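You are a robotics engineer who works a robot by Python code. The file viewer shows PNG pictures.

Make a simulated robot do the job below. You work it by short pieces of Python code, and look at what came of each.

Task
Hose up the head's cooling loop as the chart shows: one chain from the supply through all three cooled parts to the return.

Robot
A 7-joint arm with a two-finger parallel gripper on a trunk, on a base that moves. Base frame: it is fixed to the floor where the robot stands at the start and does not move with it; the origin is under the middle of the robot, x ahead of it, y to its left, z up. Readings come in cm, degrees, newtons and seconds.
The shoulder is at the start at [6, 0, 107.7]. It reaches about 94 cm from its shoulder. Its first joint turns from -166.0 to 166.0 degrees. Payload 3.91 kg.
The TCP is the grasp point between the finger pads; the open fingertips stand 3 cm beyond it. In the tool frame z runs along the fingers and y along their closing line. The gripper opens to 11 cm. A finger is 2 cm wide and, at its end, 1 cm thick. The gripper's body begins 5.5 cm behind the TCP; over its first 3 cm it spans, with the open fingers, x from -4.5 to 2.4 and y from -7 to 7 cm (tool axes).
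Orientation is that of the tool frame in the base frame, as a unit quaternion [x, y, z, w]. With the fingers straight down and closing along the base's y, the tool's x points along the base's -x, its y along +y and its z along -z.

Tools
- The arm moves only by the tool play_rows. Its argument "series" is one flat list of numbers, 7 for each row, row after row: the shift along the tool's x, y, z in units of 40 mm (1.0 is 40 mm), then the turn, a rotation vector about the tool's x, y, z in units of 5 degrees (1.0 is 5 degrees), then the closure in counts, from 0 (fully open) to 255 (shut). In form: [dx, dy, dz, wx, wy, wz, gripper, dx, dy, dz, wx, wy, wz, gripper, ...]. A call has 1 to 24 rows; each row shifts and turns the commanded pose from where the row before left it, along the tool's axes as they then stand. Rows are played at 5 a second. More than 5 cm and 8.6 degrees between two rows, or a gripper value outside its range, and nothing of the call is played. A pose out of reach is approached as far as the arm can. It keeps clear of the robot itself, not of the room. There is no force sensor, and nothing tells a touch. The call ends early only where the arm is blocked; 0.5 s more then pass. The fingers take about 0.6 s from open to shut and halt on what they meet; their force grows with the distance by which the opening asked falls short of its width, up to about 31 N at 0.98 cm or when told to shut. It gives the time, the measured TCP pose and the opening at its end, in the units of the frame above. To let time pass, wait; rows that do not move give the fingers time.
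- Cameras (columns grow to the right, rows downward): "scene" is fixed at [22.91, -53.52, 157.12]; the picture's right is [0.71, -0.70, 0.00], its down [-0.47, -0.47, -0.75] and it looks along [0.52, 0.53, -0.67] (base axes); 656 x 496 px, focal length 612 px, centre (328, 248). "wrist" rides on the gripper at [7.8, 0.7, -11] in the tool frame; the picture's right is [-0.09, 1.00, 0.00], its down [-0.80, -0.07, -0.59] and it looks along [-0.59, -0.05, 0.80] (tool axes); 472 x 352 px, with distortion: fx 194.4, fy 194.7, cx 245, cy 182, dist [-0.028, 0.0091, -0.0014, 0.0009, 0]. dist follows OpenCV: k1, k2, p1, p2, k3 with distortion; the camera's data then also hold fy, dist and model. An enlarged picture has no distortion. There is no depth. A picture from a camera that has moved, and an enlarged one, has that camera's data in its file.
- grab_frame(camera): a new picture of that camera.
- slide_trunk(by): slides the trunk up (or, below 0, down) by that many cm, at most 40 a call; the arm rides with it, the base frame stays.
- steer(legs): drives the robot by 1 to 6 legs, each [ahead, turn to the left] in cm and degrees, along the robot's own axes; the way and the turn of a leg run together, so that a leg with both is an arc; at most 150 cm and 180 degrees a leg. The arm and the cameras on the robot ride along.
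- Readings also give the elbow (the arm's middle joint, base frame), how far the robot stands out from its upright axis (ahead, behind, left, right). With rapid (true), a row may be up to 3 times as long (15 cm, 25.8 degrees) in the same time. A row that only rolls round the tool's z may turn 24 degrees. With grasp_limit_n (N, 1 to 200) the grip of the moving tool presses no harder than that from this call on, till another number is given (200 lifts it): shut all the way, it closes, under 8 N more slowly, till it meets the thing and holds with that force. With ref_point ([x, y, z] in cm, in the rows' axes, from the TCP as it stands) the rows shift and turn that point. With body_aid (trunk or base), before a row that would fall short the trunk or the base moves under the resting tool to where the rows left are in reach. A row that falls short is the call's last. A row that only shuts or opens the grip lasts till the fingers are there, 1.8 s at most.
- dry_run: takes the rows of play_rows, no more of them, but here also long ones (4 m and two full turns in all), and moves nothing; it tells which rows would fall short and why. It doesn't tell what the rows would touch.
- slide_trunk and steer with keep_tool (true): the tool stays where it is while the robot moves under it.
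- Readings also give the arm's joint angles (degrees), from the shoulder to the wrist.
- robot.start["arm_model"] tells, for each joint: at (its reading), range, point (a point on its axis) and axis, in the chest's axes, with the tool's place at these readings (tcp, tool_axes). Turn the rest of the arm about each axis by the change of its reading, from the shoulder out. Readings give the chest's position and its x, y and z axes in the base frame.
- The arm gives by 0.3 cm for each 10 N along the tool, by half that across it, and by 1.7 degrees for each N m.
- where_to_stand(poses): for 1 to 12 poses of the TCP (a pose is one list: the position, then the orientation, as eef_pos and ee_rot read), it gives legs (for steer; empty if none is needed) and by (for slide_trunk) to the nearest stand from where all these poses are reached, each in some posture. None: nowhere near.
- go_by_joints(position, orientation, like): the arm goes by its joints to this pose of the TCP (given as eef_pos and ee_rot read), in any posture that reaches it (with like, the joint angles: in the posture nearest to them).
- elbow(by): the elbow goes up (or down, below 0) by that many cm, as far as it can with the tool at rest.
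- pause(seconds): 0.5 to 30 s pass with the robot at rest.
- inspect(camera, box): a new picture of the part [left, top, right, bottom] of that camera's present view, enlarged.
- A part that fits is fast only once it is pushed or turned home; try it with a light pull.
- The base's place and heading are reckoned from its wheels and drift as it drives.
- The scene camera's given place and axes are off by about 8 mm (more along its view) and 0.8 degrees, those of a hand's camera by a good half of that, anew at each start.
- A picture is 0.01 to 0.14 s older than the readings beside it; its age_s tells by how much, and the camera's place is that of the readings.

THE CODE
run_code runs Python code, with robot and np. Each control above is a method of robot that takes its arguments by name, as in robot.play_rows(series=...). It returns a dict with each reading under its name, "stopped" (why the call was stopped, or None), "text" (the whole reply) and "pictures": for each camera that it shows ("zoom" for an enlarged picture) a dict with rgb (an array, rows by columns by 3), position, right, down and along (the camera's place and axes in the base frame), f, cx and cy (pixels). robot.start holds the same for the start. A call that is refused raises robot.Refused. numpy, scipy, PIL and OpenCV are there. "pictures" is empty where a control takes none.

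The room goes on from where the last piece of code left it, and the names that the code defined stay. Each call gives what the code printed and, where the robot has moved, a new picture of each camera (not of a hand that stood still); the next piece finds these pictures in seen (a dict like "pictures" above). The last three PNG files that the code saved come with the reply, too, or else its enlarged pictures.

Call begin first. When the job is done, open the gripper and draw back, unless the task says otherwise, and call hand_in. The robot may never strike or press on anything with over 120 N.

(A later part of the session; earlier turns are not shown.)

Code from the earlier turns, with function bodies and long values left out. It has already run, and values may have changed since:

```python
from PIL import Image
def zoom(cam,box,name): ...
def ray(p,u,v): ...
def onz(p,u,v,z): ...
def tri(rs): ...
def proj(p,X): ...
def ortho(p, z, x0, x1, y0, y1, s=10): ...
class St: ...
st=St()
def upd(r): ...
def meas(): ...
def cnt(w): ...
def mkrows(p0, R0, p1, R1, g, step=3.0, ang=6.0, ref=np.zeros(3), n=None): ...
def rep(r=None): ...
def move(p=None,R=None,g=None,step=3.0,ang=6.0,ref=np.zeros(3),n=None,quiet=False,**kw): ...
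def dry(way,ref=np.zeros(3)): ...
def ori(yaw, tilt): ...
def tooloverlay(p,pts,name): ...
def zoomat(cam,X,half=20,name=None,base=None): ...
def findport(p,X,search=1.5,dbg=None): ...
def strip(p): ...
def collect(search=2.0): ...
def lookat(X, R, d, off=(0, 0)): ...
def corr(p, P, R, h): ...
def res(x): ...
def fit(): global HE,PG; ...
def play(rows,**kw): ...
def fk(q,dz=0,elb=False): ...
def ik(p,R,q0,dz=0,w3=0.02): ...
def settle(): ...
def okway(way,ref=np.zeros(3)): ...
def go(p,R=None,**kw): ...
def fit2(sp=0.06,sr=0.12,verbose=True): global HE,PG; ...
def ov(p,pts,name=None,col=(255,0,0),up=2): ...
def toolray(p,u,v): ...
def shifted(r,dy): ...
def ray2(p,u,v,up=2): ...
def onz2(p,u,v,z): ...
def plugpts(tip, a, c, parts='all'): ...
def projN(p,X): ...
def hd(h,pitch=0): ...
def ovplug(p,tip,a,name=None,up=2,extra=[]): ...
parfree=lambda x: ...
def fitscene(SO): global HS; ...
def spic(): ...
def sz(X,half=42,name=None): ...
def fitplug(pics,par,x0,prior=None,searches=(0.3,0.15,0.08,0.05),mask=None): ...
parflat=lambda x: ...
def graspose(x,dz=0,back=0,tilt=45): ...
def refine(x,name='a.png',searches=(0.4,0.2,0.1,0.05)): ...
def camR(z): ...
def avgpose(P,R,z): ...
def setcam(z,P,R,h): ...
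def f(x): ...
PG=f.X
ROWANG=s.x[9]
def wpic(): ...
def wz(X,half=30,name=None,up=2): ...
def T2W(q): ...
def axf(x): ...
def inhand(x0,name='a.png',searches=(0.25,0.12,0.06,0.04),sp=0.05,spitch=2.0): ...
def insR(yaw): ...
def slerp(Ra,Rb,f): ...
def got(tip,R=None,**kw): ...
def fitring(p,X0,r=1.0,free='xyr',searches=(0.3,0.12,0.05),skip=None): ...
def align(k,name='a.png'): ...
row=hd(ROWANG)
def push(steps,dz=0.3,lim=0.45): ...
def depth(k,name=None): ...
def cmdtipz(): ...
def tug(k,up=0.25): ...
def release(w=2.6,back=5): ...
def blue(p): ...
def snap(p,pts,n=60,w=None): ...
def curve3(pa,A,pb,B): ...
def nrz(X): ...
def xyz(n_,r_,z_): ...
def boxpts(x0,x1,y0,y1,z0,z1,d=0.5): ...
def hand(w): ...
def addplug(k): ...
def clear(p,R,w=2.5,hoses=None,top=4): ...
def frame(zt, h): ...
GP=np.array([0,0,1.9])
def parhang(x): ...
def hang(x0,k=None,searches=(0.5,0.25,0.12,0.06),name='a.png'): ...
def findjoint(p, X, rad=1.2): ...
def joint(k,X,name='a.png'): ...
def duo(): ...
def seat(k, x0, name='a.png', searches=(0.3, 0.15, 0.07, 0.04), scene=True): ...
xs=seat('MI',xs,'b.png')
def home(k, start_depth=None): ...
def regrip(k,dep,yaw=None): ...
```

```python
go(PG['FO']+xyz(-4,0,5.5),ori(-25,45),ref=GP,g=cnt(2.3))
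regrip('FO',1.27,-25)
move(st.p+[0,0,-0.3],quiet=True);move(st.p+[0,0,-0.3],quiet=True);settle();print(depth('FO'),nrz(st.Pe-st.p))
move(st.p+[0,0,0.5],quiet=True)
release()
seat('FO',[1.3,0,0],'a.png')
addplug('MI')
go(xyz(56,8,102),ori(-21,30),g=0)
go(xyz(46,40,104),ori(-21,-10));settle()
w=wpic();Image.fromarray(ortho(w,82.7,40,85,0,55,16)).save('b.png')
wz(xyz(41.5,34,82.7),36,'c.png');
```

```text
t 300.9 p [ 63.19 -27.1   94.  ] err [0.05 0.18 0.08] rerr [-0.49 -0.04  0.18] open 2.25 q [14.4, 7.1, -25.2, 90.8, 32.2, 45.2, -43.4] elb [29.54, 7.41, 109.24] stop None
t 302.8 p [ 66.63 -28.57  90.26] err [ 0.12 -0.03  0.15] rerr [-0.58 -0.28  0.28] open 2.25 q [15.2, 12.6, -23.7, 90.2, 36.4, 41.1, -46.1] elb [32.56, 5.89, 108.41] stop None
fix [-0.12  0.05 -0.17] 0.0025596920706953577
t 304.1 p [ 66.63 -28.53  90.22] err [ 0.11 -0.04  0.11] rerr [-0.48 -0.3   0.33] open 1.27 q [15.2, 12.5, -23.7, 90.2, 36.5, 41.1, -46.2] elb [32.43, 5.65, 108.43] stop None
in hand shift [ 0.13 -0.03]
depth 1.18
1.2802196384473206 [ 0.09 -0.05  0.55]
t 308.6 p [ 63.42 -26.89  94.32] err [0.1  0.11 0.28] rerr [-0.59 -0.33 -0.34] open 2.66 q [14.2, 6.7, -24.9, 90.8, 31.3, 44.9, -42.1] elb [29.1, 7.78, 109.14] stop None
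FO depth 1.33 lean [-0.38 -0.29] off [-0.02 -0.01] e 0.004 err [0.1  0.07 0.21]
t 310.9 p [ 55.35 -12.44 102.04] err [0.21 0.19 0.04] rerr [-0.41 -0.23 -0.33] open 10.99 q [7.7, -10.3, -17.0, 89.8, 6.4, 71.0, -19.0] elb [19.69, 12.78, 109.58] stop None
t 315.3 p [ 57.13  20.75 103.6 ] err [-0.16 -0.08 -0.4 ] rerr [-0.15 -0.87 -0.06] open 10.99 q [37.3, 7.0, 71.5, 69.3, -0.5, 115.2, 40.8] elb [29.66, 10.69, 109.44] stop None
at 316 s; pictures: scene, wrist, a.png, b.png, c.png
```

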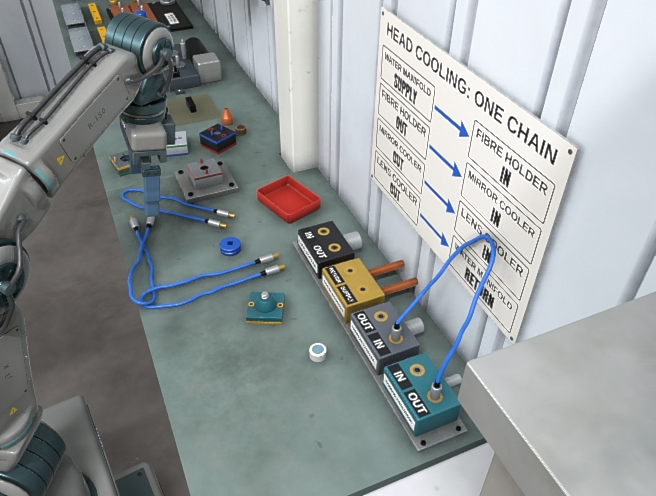

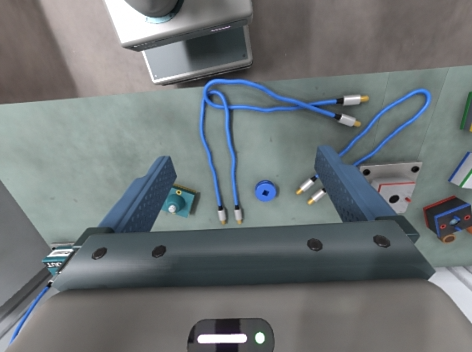

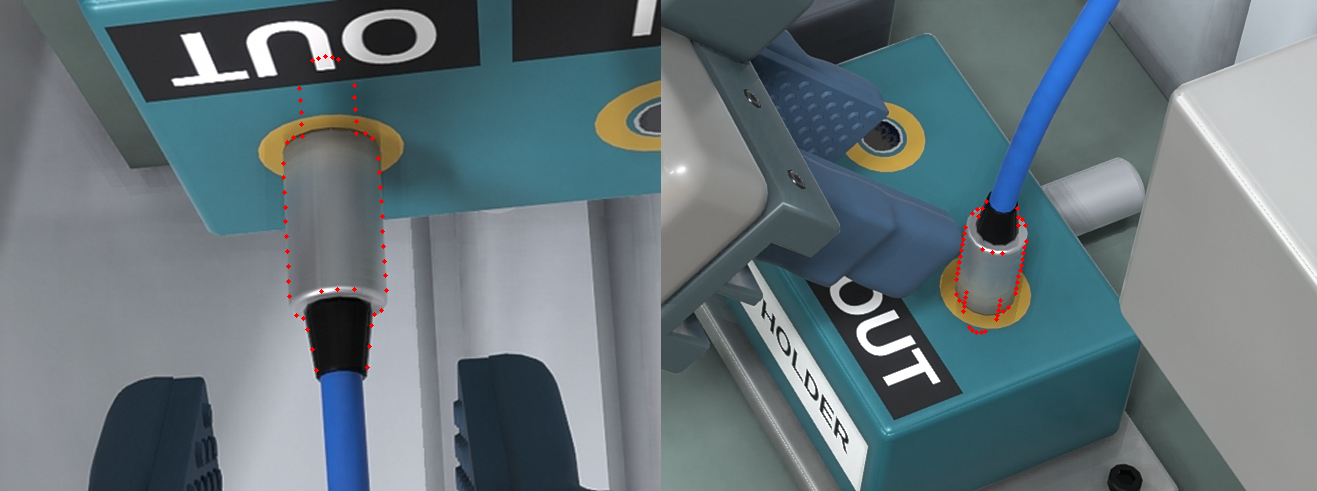

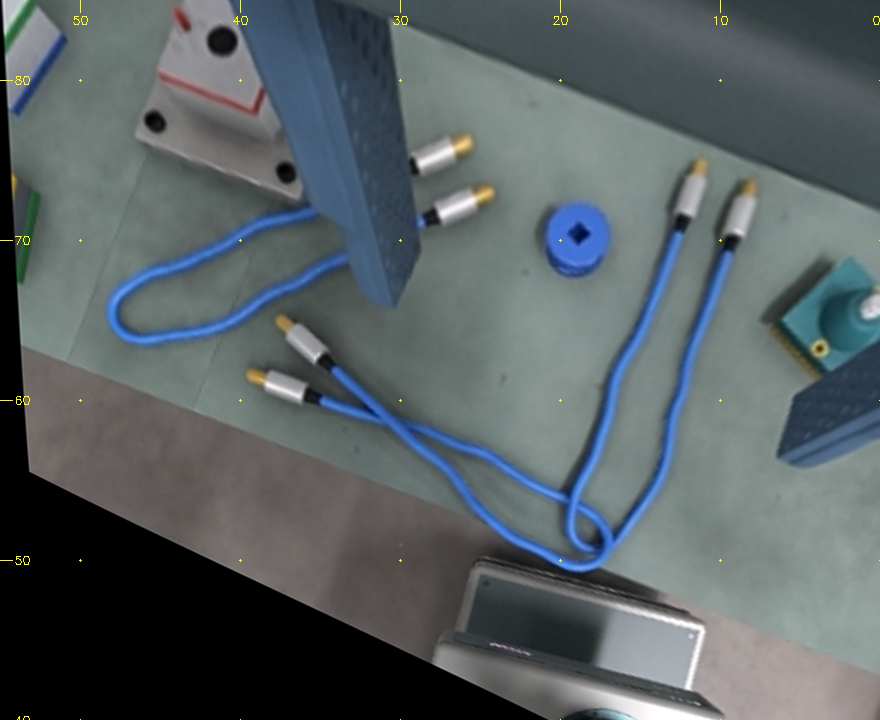

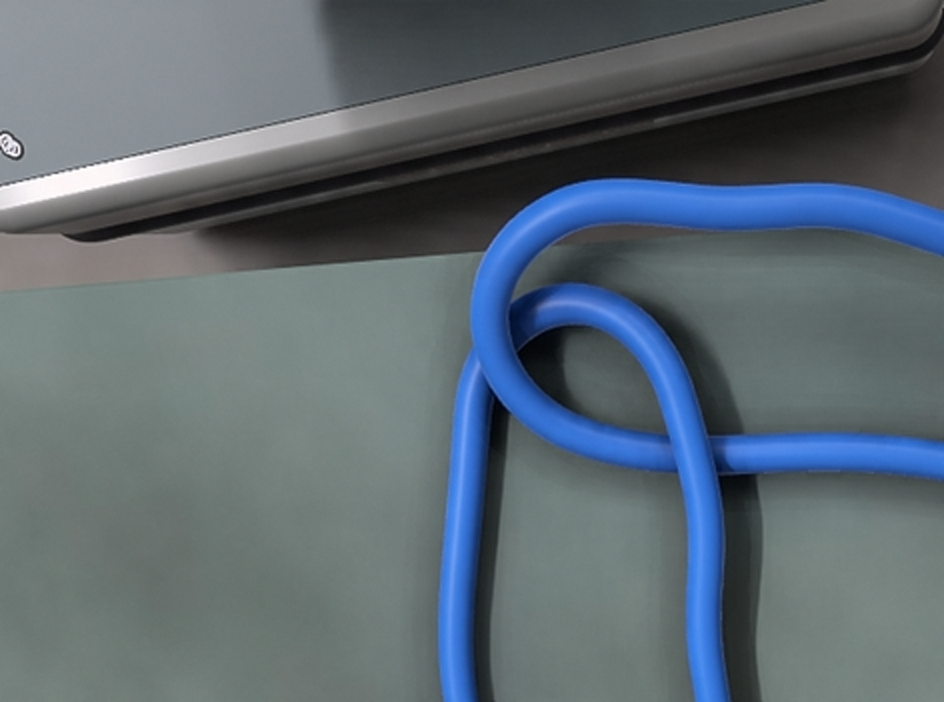

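```python
ZP=82.93;YO=0.0;SG=4.3
def refine(x,name='a.png',searches=(0.4,0.2,0.1,0.05),half=36):
    settle();tip,a=parflat(x)
    z=wz(tip-a*2.2,half);st.z=z
    x2,e=fitplug([z],parflat,x,searches=searches);ovplug(z,*parflat(x2),name)
    x3,e3=fitplug([z],lambda y:(np.array([y[0],y[1],y[3]]),hd(y[2])),np.r_[x2,ZP],searches=(0.08,0.05))
    print('plug',x2,'shift',x2-np.array(x),'e',round(e,3),'z by size',round(x3[3],2));return x2
x=np.array([65.3,37.6,47.0])
p,R=graspose(x,8,1.5)
go((st.p+p)/2+[0,0,2],slerp(st.R,R,0.5),g=cnt(2.0));go(p,R)
go(*graspose(x,4,2.0))
x=refine(x,searches=(0.6,0.3,0.15,0.07),half=45)
```

```text
t 318.3 p [ 59.55  27.   100.14] err [ 0.23 -0.09 -0.33] rerr [-0.36  0.03 -0.19] open 2.04 q [43.8, -6.5, 58.4, 85.7, 34.1, 94.3, 78.6] elb [24.41, 16.6, 109.59] stop None
t 321.3 p [61.62 33.39 92.65] err [ 0.28  0.03 -0.28] rerr [-0.65 -0.02  0.07] open 2.04 q [27.1, -21.1, 45.1, 113.1, 53.5, 55.4, 117.6] elb [16.4, 22.33, 108.34] stop None
t 322.2 p [61.2  32.9  88.55] err [ 0.2  -0.09 -0.38] rerr [-0.74 -0.06  0.03] open 2.04 q [25.2, -20.4, 44.9, 119.7, 56.7, 50.1, 111.9] elb [16.32, 21.74, 108.64] stop None
plug [65.09 37.57 47.54] shift [-0.21 -0.03  0.54] e 0.004 z by size 82.91
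at 323 s; pictures: scene, wrist, a.png
```

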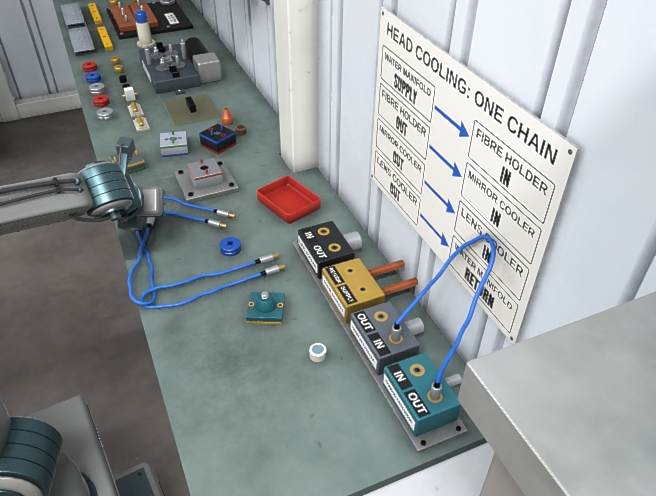

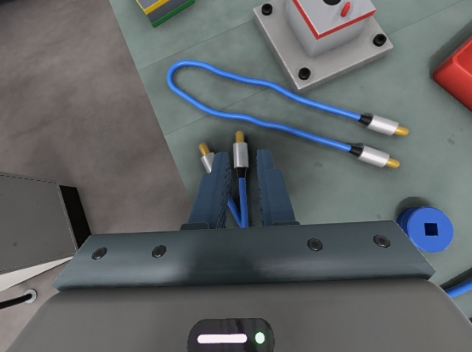

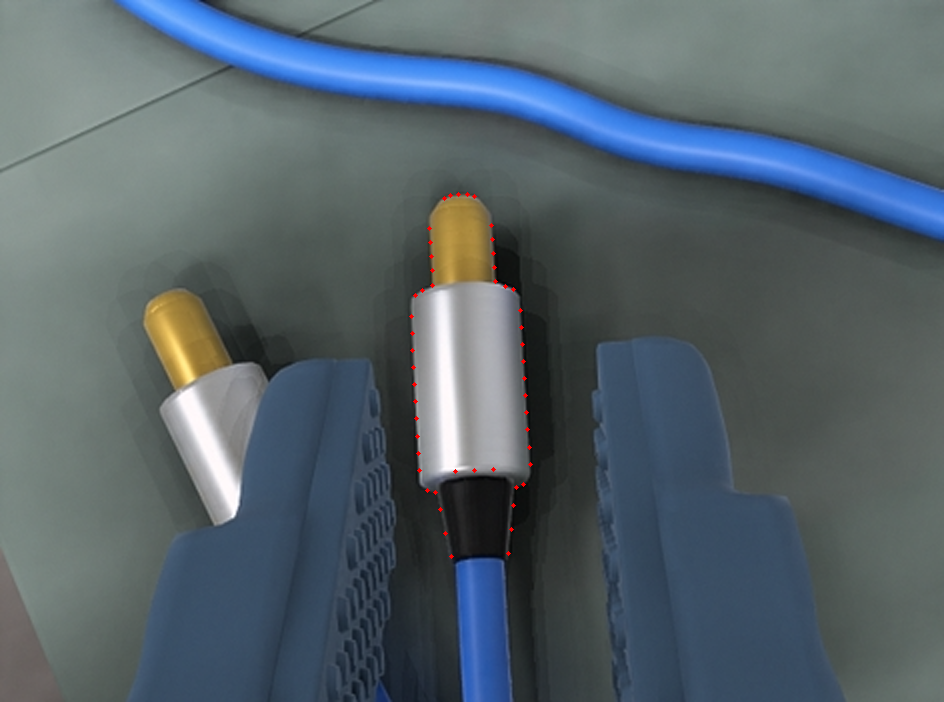

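```python
def sync():
    settle();wpic();st.p,st.R=st.Pe.copy(),st.Re
def pick(x,w=2.0,lift=3.0):
    sync()
    go(*graspose(x,1.6),step=1.5,g=cnt(w),quiet=True)
    x=refine(x,'c.png',(0.25,0.12,0.06));st.p,st.R=st.Pe.copy(),st.Re
    go(*graspose(x,0),step=0.6)
    x=refine(x,'c.png',(0.25,0.12,0.06));tip,a=parflat(x);t=st.Re.inv().apply(tip-st.Pe);print('tip in tool',t,'s',t@[.707,0,.707],'perp',t@[-.707,0,.707])
    ds=t@[.707,0,.707]-SG
    if abs(ds)>0.08: move(st.p+a*ds,quiet=True)
    move(g=255,grasp_limit_n=200)
    move(st.p+[0,0,lift],step=1.0)
    pp=t@[-.707,0,.707]
    return inhand(np.r_[np.array([.707,0,.707])*SG+np.array([-.707,0,.707])*pp,45,0],sp=0.07,spitch=1.0)
ih=pick(x,1.9,4.0)
sz(xyz(45,45,85),80,'b.png');
```

```text
plug [65.1  37.53 47.48] shift [ 0.01 -0.04 -0.07] e 0.005 z by size 82.84
t 325.5 p [62.18 34.62 84.92] err [-0.01  0.26 -0.01] rerr [ 0.03  0.39 -0.21] open 1.96 q [24.7, -15.9, 50.0, 122.5, 58.5, 42.0, 110.2] elb [18.76, 20.14, 109.09] stop None
plug [65.08 37.51 47.46] shift [-0.02 -0.03 -0.02] e 0.004 z by size 82.87
tip in tool [1.57 0.05 4.46] s 4.262586869251646 perp 2.042310641733205
t 326.6 p [62.11 34.43 85.  ] err [-0.08  0.07  0.07] rerr [ 0.08  0.13 -0.34] open 1.22 q [24.7, -15.9, 50.0, 122.4, 58.4, 42.0, 110.3] elb [18.76, 20.14, 109.09] stop None
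t 327.9 p [62.23 34.5  88.98] err [0.04 0.14 0.05] rerr [ 0.08  0.13 -0.34] open 0.03 q [25.6, -18.1, 48.0, 117.1, 55.0, 48.4, 115.5] elb [17.77, 21.02, 108.79] stop None
inhand [ 1.71  0.24  4.6  45.    6.52] perp 2.05 s 4.46
at 328 s; pictures: scene, wrist, c.png, a.png, b.png
```

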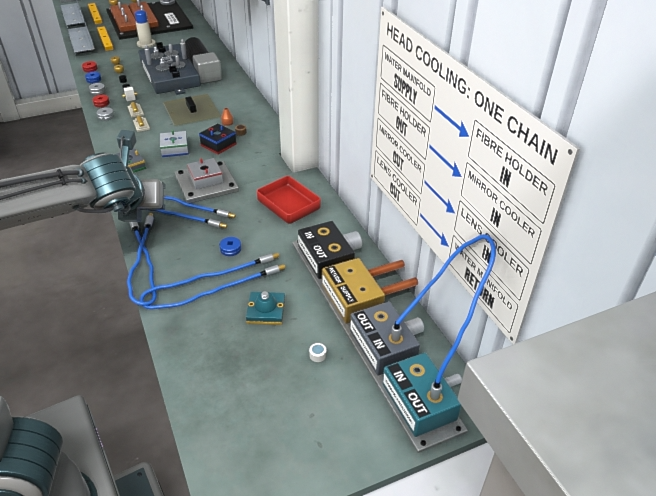

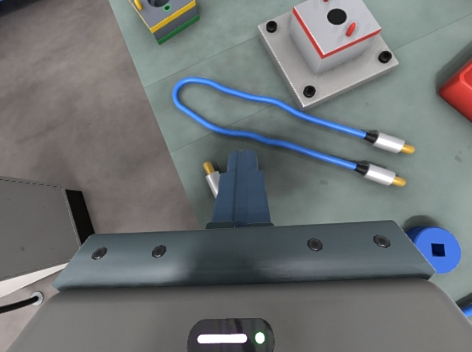

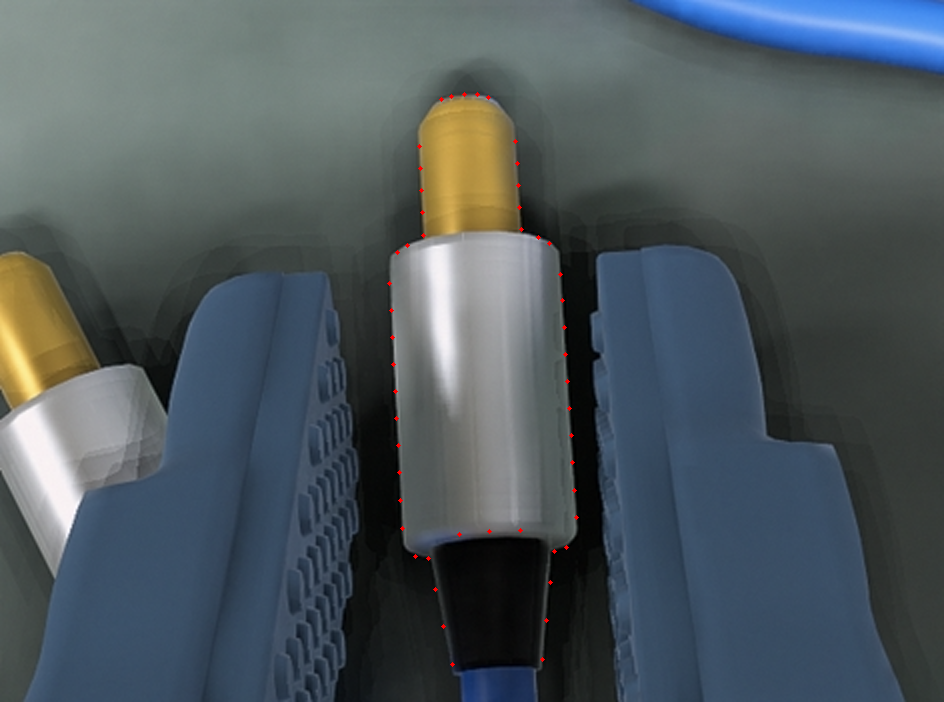

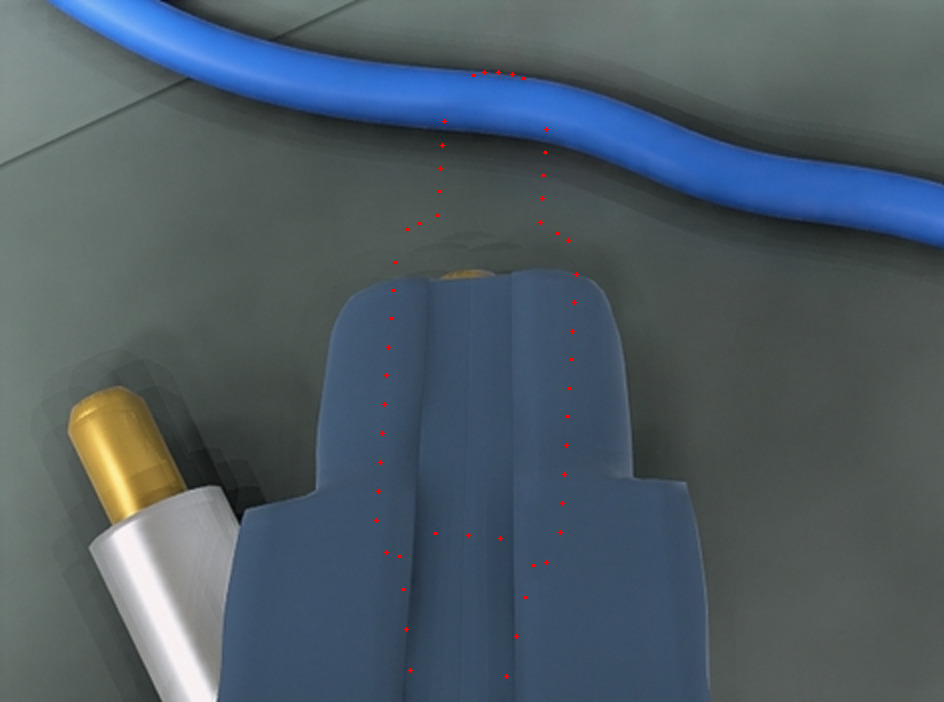

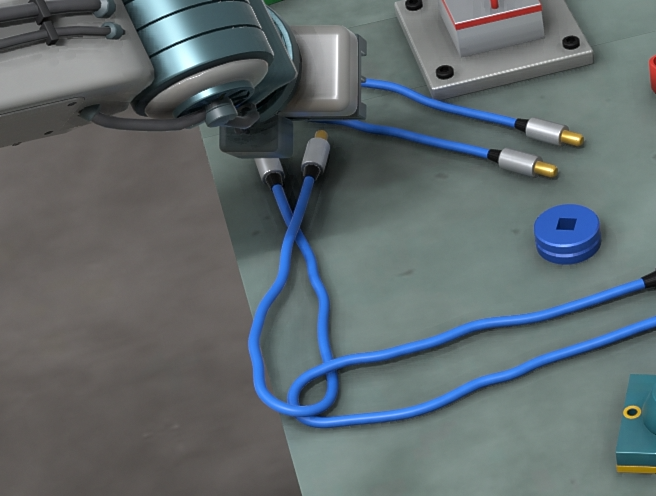

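```python
ZP=82.88;ZG=84.74
def pick(x,w=2.0,lift=3.0):
    move(g=cnt(w),quiet=True);sync()
    go(*graspose(x,1.6),step=1.5,g=cnt(w),quiet=True)
    x=refine(x,'c.png',(0.35,0.2,0.1,0.05));st.p,st.R=st.Pe.copy(),st.Re
    go(*graspose(x,0),step=0.6)
    x=refine(x,'c.png',(0.25,0.12,0.06));tip,a=parflat(x);t=st.Re.inv().apply(tip-st.Pe);print('tip in tool',t,'s',t@[.707,0,.707],'perp',t@[-.707,0,.707])
    ds=t@[.707,0,.707]-SG;dz=min(0,84.80-st.Pe[2])
    if abs(ds)>0.08 or dz<-0.03: move(st.p+a*ds+[0,0,dz],quiet=True)
    move(g=255,grasp_limit_n=200)
    move(st.p+[0,0,lift],step=0.7)
    if st.r['opening']<1.0: print('LOST');return None
    return inhand(np.r_[np.array([.707,0,.707])*SG+np.array([-.707,0,.707])*1.93,45,0],sp=0.07,spitch=1.0)
ih=pick(x,1.9,4.0)
sz(xyz(45,45,85),80,'b.png');
```

```text
plug [64.95 37.68 48.28] shift [-0.14  0.1   0.74] e 0.004 z by size 82.91
t 331.9 p [61.95 34.61 84.82] err [-0.14  0.14  0.08] rerr [ 0.05 -0.3  -0.29] open 1.88 q [23.2, -15.5, 48.7, 123.0, 59.1, 41.6, 108.5] elb [18.74, 19.69, 109.33] stop None
plug [64.87 37.74 48.07] shift [-0.08  0.06 -0.22] e 0.004 z by size 82.86
tip in tool [ 1.63 -0.06  4.44] s 4.288082768862635 perp 1.9834745611996314
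t 333.3 p [61.98 34.59 84.78] err [-0.1   0.13  0.09] rerr [ 0.18 -0.48 -0.42] open 1.25 q [22.9, -15.7, 48.5, 123.3, 59.6, 41.4, 108.1] elb [18.22, 19.88, 108.95] stop None
t 335.0 p [62.06 34.6  88.61] err [-0.02  0.14 -0.08] rerr [ 0.24 -0.22 -0.21] open 1.25 q [25.3, -18.1, 48.0, 118.0, 56.4, 48.0, 113.2] elb [17.78, 21.22, 108.59] stop None
inhand [ 1.64  0.01  4.41 45.21  0.02] perp 1.97 s 4.28
at 336 s; pictures: scene, wrist, c.png, a.png, b.png
```

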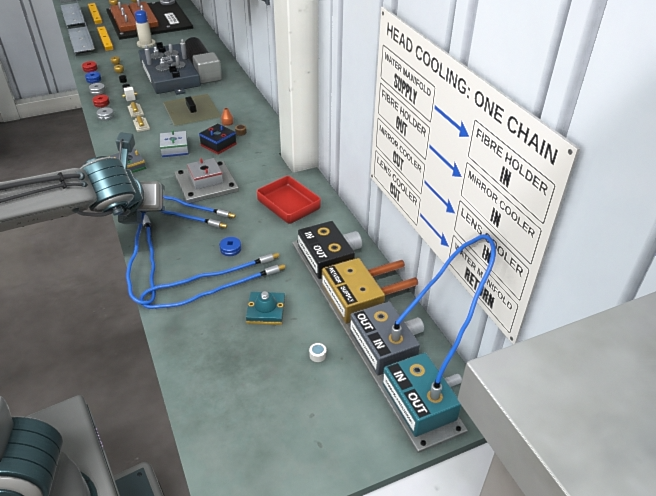

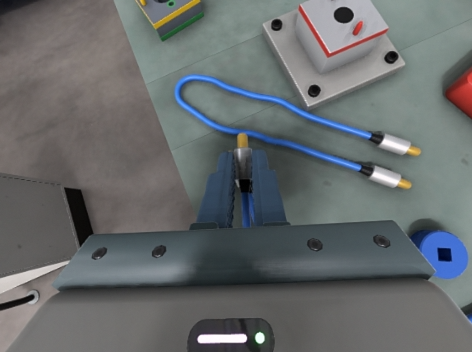

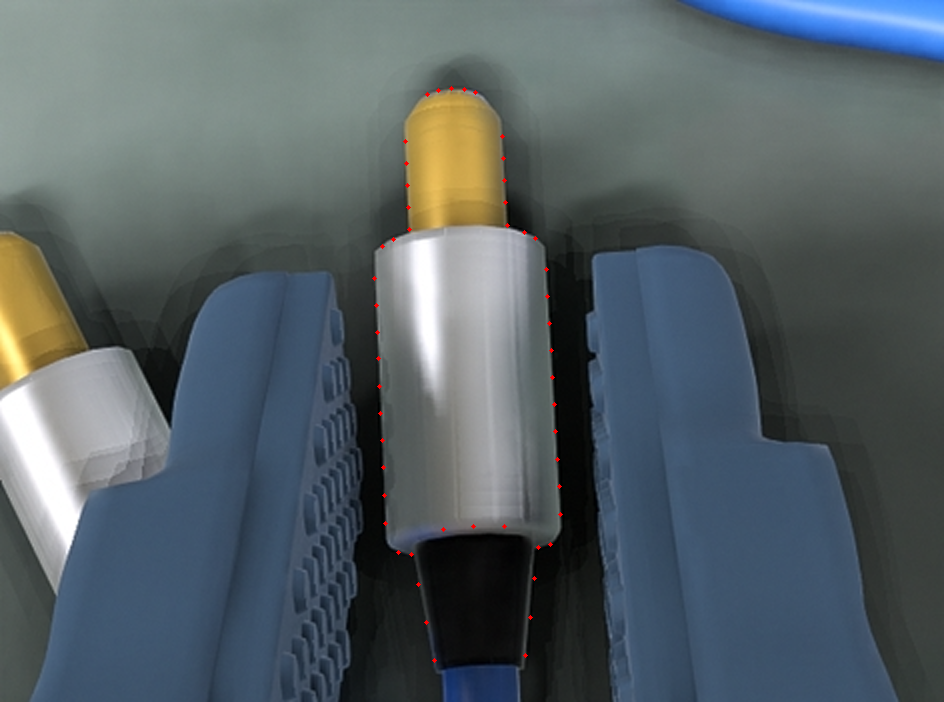

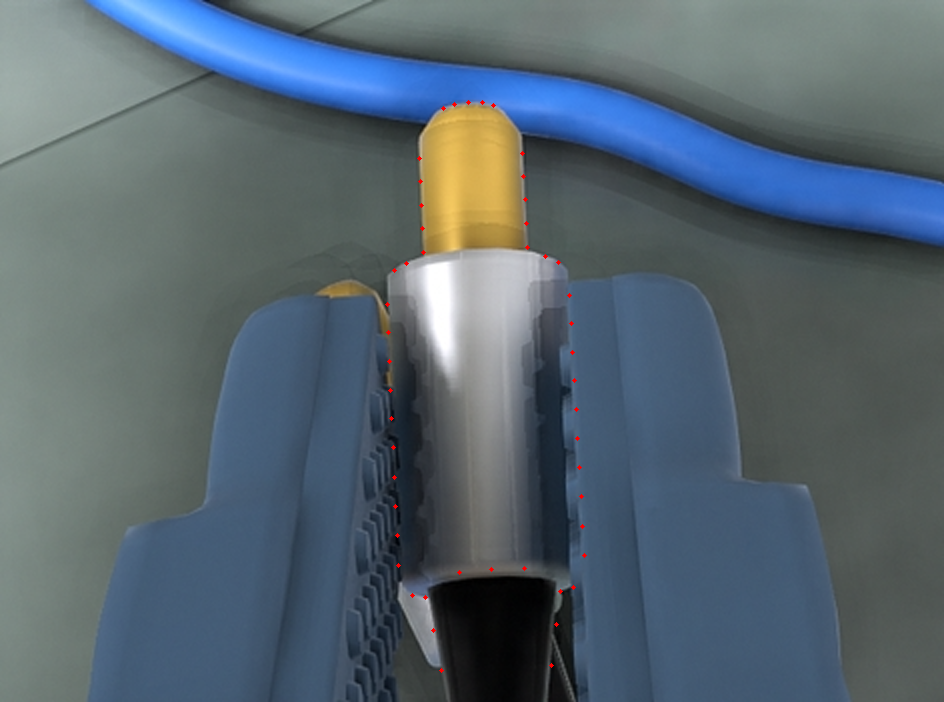

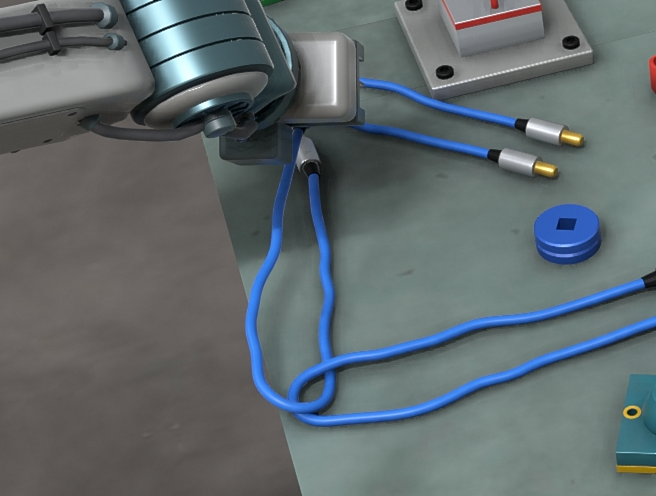

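```python
sync()
GP=np.array([-0.5,0,2.3])
print(nrz(T2W(GP)))
Y0=x[2]+180-360
go(xyz(47,52,92),ori(Y0+8,-25),ref=GP,step=1.2,ang=3);settle()
sz(xyz(45,42,88),95,'a.png');
go(xyz(48,48,96),ori(Y0+16,0),ref=GP,step=1.2,ang=3);settle()
sz(xyz(45,42,90),95,'b.png');
```

```text
[46.06 55.74 86.61]
t 338.0 p [62.31 31.16 94.27] err [ 0.07 -0.08 -0.03] rerr [-0.06  0.19 -0.13] open 1.25 q [34.3, -9.1, 58.4, 95.5, 26.4, 72.6, 130.8] elb [22.76, 18.3, 109.52] stop None
t 340.7 p [62.1  27.95 98.36] err [-0.15 -0.08  0.06] rerr [-0.12  0.19  0.05] open 1.25 q [18.9, 14.0, 70.3, 73.6, -13.4, 101.5, 150.1] elb [33.93, 10.11, 108.23] stop None
at 341 s; pictures: scene, wrist, a.png, b.png
```

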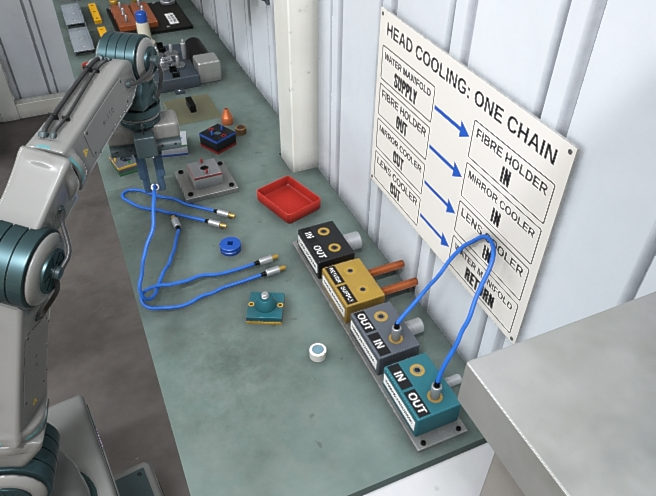

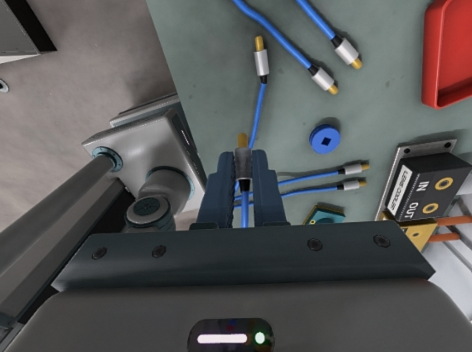

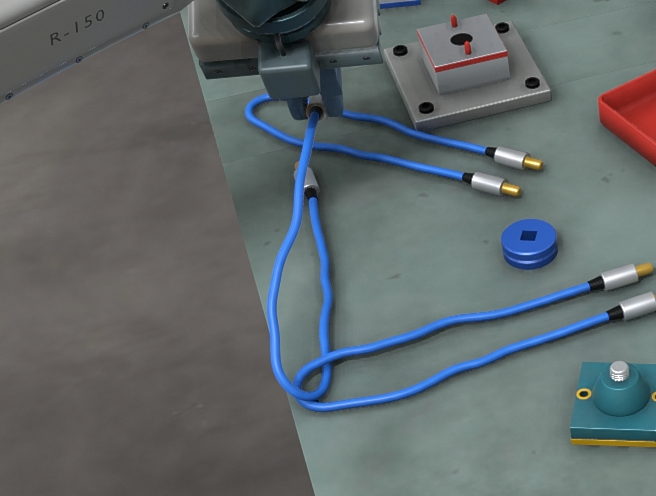

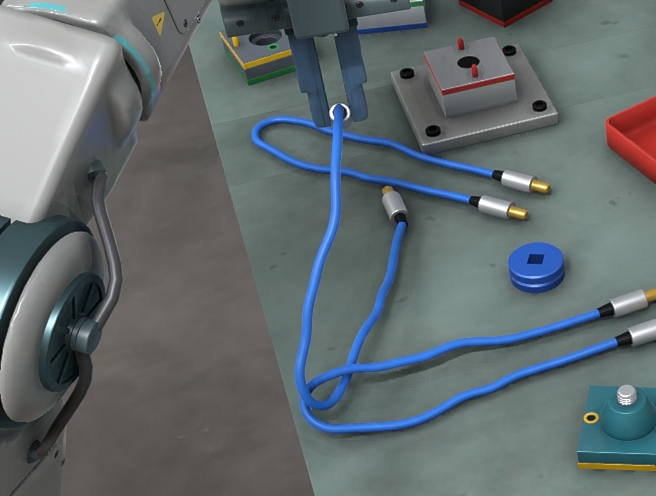

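```python
zs=sz(xyz(43,33,84),45,'a.png')
print(nrz(onz(zs,328,248,82.6)))
```

```text
[42.93 34.53 82.6 ]
at 341 s; pictures: a.png
```

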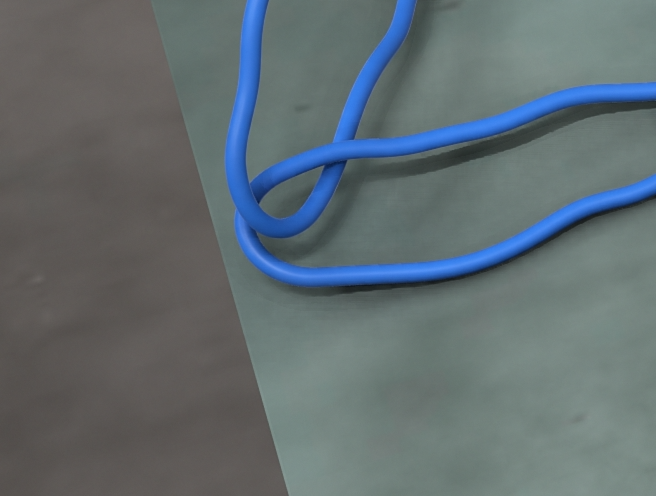

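```python
r=upd(robot.slide_trunk(by=16,keep_tool=True));sync();rep()
go(xyz(50,46,102),ori(-108,12),ref=GP,step=1.2,ang=3);settle()
sz(xyz(48,40,92),95,'a.png');
go(xyz(51,44,107),ori(-100,22),ref=GP,step=1.2,ang=3);settle()
sz(xyz(48,40,92),95,'b.png');
```

```text
t 344.6 p [62.25 27.92 98.16] err [ 0.07 -0.01 -0.03] rerr [-0.    0.03  0.02] open 1.25 q [24.7, 12.7, 69.9, 101.2, -12.3, 74.9, 150.0] elb [33.11, 9.71, 124.34] stop None
t 346.2 p [ 63.51  25.88 104.28] err [ 0.03 -0.03  0.13] rerr [-0.21  0.2   0.07] open 1.25 q [14.5, 17.7, 66.1, 87.2, -23.1, 95.8, 145.2] elb [36.34, 9.5, 123.35] stop None
t 348.4 p [ 63.65  24.22 108.93] err [ 0.03  0.15 -0.02] rerr [-0.09  0.08  0.15] open 1.25 q [9.5, 19.7, 66.3, 79.3, -32.8, 109.1, 137.3] elb [37.49, 10.29, 122.92] stop None
at 349 s; pictures: scene, wrist, a.png, b.png
```

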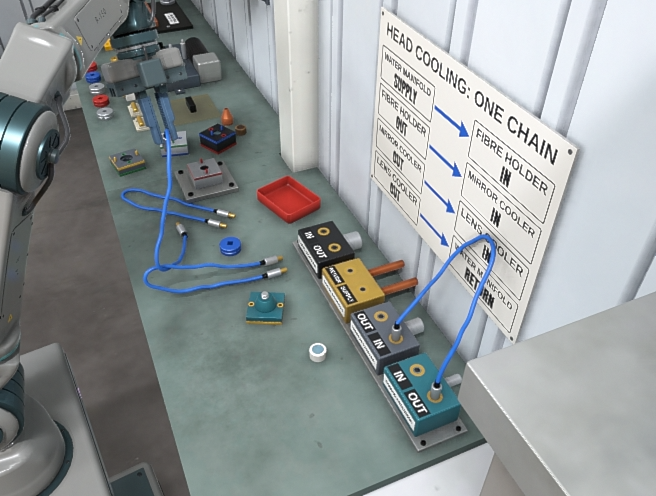

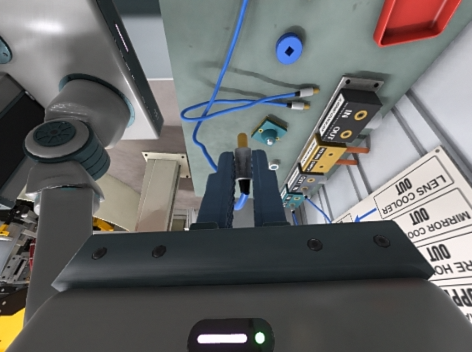

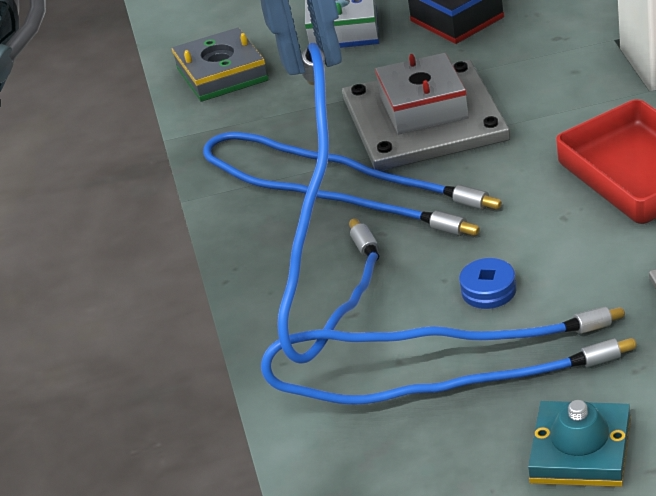

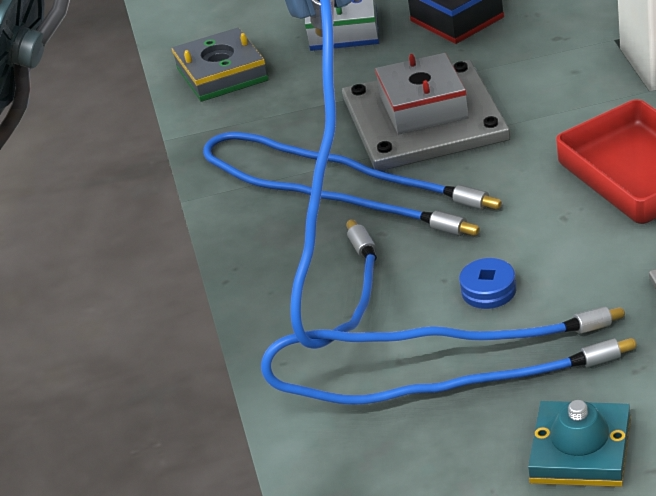

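```python
w=wpic();zs=sz(xyz(48,40,92),95)
zw=wz(xyz(46,35,88),70,'a.png')
A=snap(w,[(243,3),(234,42),(222,75),(213,100),(203,118),(195,134)],14,4)
B=snap(zs,[(370,258),(366,290),(356,320),(338,335),(320,343),(305,342)],40,7)
C=curve3(w,A,zs,B);print(np.c_[nrz(C),C[:,3]])
for a,b in [((181,112),(266,362)),((213,101),(335,335))]:
    X,e=tri([ray(w,*a),ray(zs,*b)]);print(nrz(X),e)
print('foot',nrz(onz(zs,370,256,82.9)))
```

```text
[[51.15 47.68 83.64  0.  ]
 [50.93 46.68 84.01  0.  ]
 [50.69 45.63 84.34  0.  ]
 [50.32 44.46 84.45  0.  ]
 [50.   43.29 84.78  0.  ]
 [49.51 42.01 85.01  0.  ]
 [49.12 40.78 85.56  0.  ]
 [48.55 39.48 86.07  0.  ]
 [48.04 38.22 86.8   0.  ]
 [47.49 36.97 87.61  0.  ]
 [46.72 35.79 88.44  0.  ]
 [46.26 34.51 89.51  0.  ]
 [45.14 33.54 90.52  0.  ]
 [44.64 32.4  91.72  0.16]]
[42.29 34.42 89.1 ] [0.01, 0.01]
[47.13 36.26 88.05] [0.28, 0.28]
foot [51.52 49.35 82.9 ]
at 349 s; pictures: a.png
```

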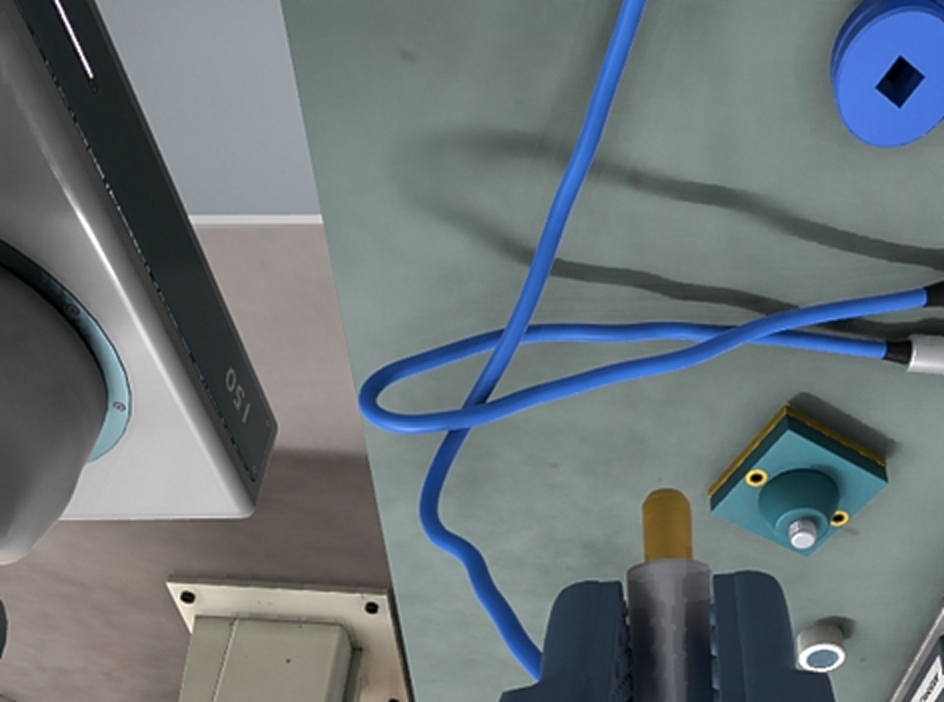

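```python
r=upd(robot.slide_trunk(by=6));sync();rep()
sz(xyz(48,40,92),95,'a.png');
r=upd(robot.slide_trunk(by=5));sync();rep()
sz(xyz(48,40,92),95,'b.png');zw=wz(xyz(47,38,88),80,'c.png')
```

```text
t 350.7 p [ 63.57  24.43 114.98] err [-0.04  0.11  0.  ] rerr [ 0.07 -0.01 -0.  ] open 1.25 q [9.6, 19.8, 66.5, 79.4, -32.9, 109.0, 137.4] elb [37.84, 10.08, 129.02] stop None
t 352.8 p [ 63.61  24.27 120.05] err [0.01 0.04 0.01] rerr [ 0.03  0.02 -0.05] open 1.25 q [9.5, 19.9, 66.5, 79.3, -32.9, 109.1, 137.4] elb [37.69, 10.41, 134.09] stop None
at 353 s; pictures: scene, wrist, a.png, b.png, c.png
```

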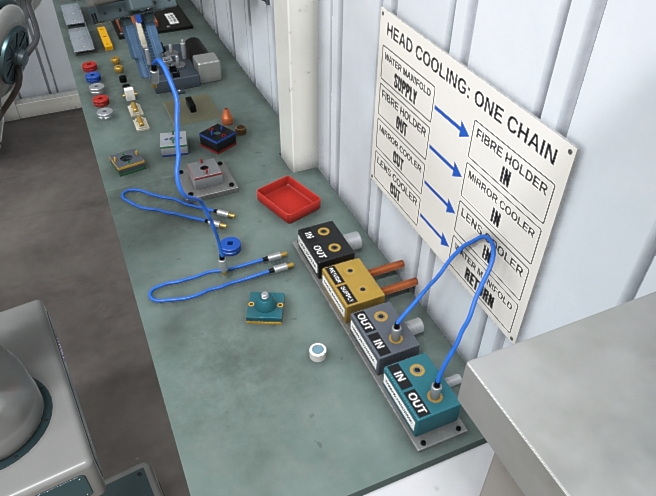

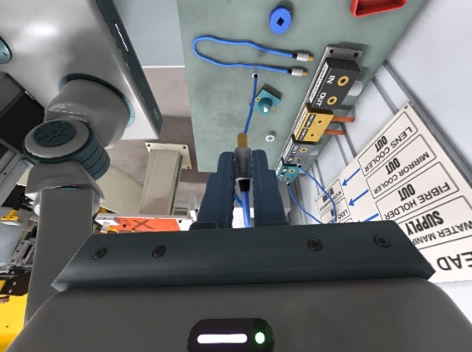

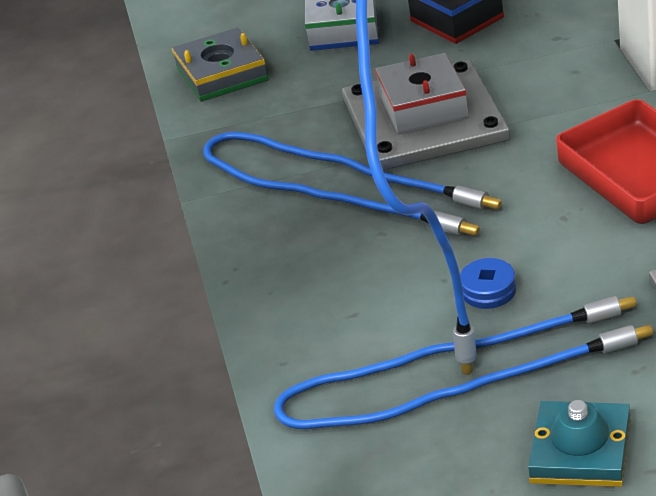

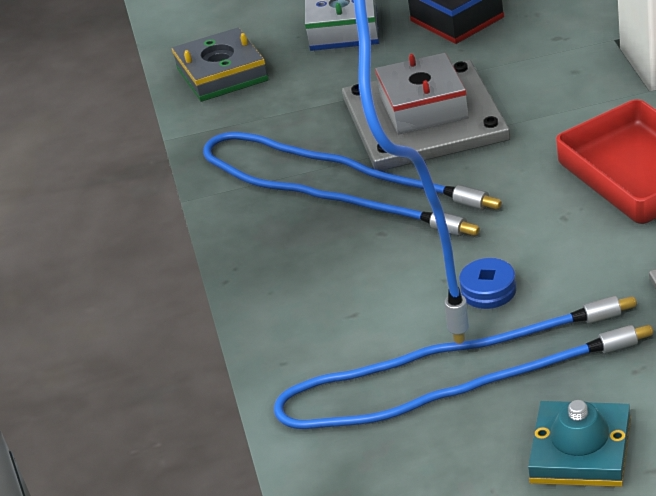

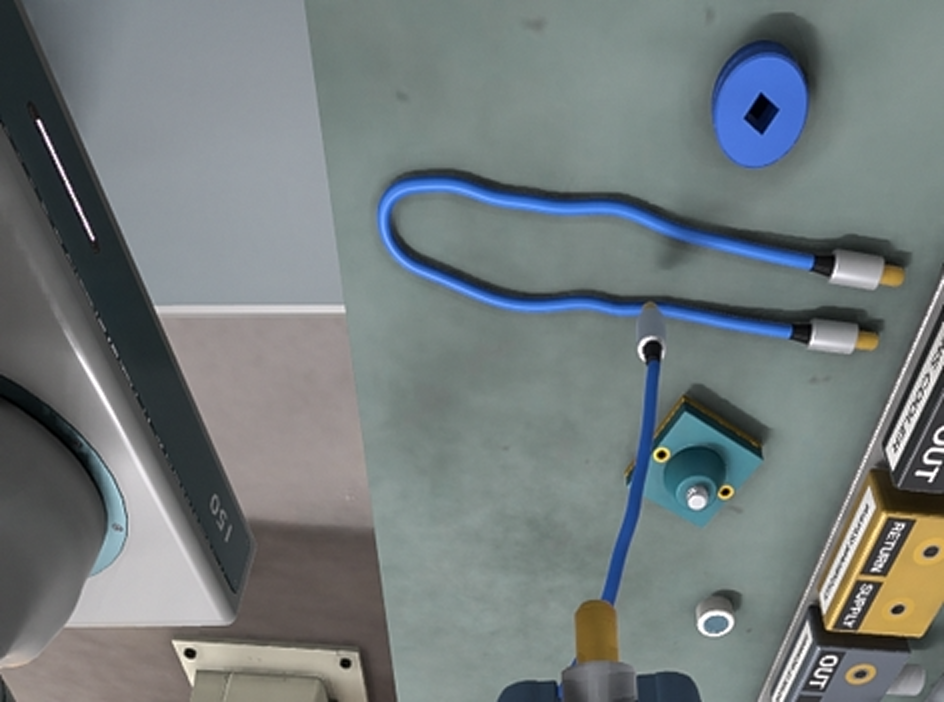

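```python
Ri=insR(ROWANG-90)
go(xyz(50,34,117),slerp(st.R,Ri,0.5),ref=GP,step=1.5,ang=3)
go(xyz(50,20,115),Ri,ref=GP,step=1.5,ang=3);robot.pause(seconds=1.5);settle()
sz(xyz(56,25,102),130,'a.png');
```

```text
t 358.5 p [ 57.81  15.12 118.66] err [-0.12 -0.09  0.03] rerr [ 0.16  0.04 -0.45] open 1.25 q [25.5, -21.3, 45.4, 110.5, -15.0, 67.9, 71.4] elb [16.19, 22.31, 135.39] stop None
t 363.4 p [ 51.83   1.36 116.17] err [-0.16 -0.08 -0.1 ] rerr [0.02 0.   0.06] open 1.25 q [-38.1, -40.8, -21.8, 133.5, -41.8, 47.5, 40.9] elb [3.46, 2.5, 130.02] stop None
at 365 s; pictures: scene, wrist, a.png
```

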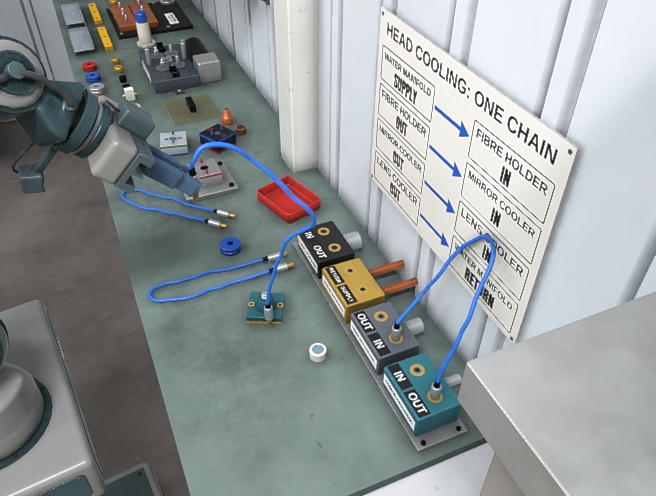

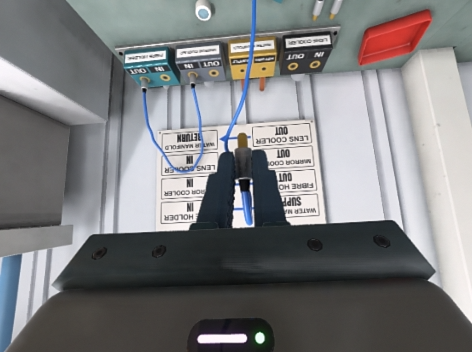

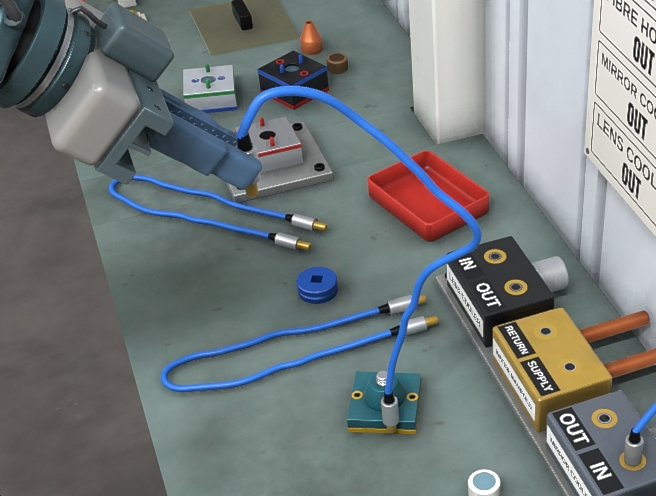

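```python
sc=sz(xyz(56,25,102),130);w=wpic()
A=snap(w,[(254,2),(253,40),(248,85),(236,115),(226,138)],12,4)
B=snap(sc,[(389,396),(396,355),(412,305),(428,270),(458,253),(476,238)],40,6)
C=curve3(w,A,sc,B);print(np.c_[nrz(C),C[:,3]])
zs=sz(xyz(57,22,90),42,'a.png')
o,d=ray(sc,389,398);print([nrz(o+d*(z-o[2])/d[2]) for z in (90,92,94,96)])
```

```text
[[ 58.67  22.18  88.55   0.01]
 [ 58.88  22.07  90.42   0.  ]
 [ 59.19  21.82  92.22   0.01]
 [ 59.59  21.57  93.93   0.01]
 [ 60.    21.25  95.62   0.  ]
 [ 60.43  20.93  97.29   0.  ]
 [ 60.84  20.61  98.98   0.01]
 [ 61.19  20.13 100.67   0.  ]
 [ 61.74  19.51 102.25   0.01]
 [ 62.6   18.68 103.63   0.  ]
 [ 63.88  17.72 104.86   0.  ]
 [ 64.37  16.59 106.41   0.  ]]
[array([58.06, 19.63, 90.  ]), array([57.56, 17.81, 92.  ]), array([57.05, 15.99, 94.  ]), array([56.55, 14.17, 96.  ])]
at 367 s; pictures: a.png
```

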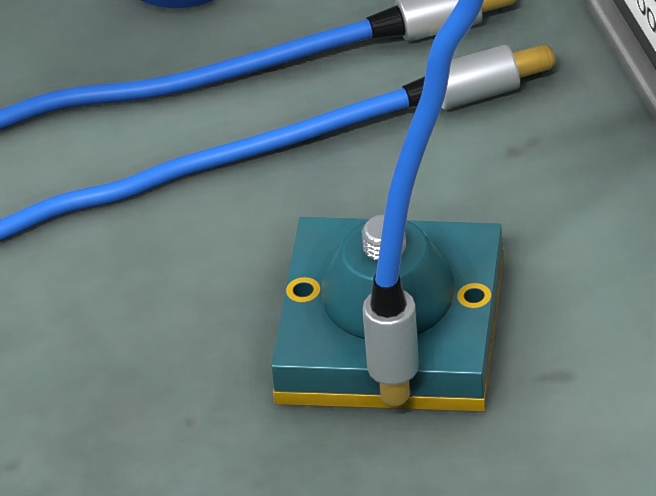

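```python
go(xyz(50,20,122),ref=GP,step=1.5)
Ri=insR(-85)
go(xyz(45,12,121),Ri,ref=GP,step=1.2,ang=3);robot.pause(seconds=1.5);settle()
sc=sz(xyz(50,8,100),130,'a.png');w=wpic()
```

```text
t 368.0 p [ 52.04   1.31 123.16] err [ 0.05 -0.13 -0.11] rerr [ 0.08  0.1  -0.05] open 1.25 q [-40.6, -39.9, -20.3, 121.7, -37.6, 57.7, 36.0] elb [4.18, 2.12, 130.35] stop None
t 372.9 p [ 45.94  -2.98 122.18] err [-0.2  -0.01 -0.09] rerr [ 0.27 -0.27  0.29] open 1.25 q [-21.9, -26.7, -6.6, 119.0, -48.0, 85.6, 89.4] elb [9.22, 10.64, 134.43] stop None
at 375 s; pictures: scene, wrist, a.png
```

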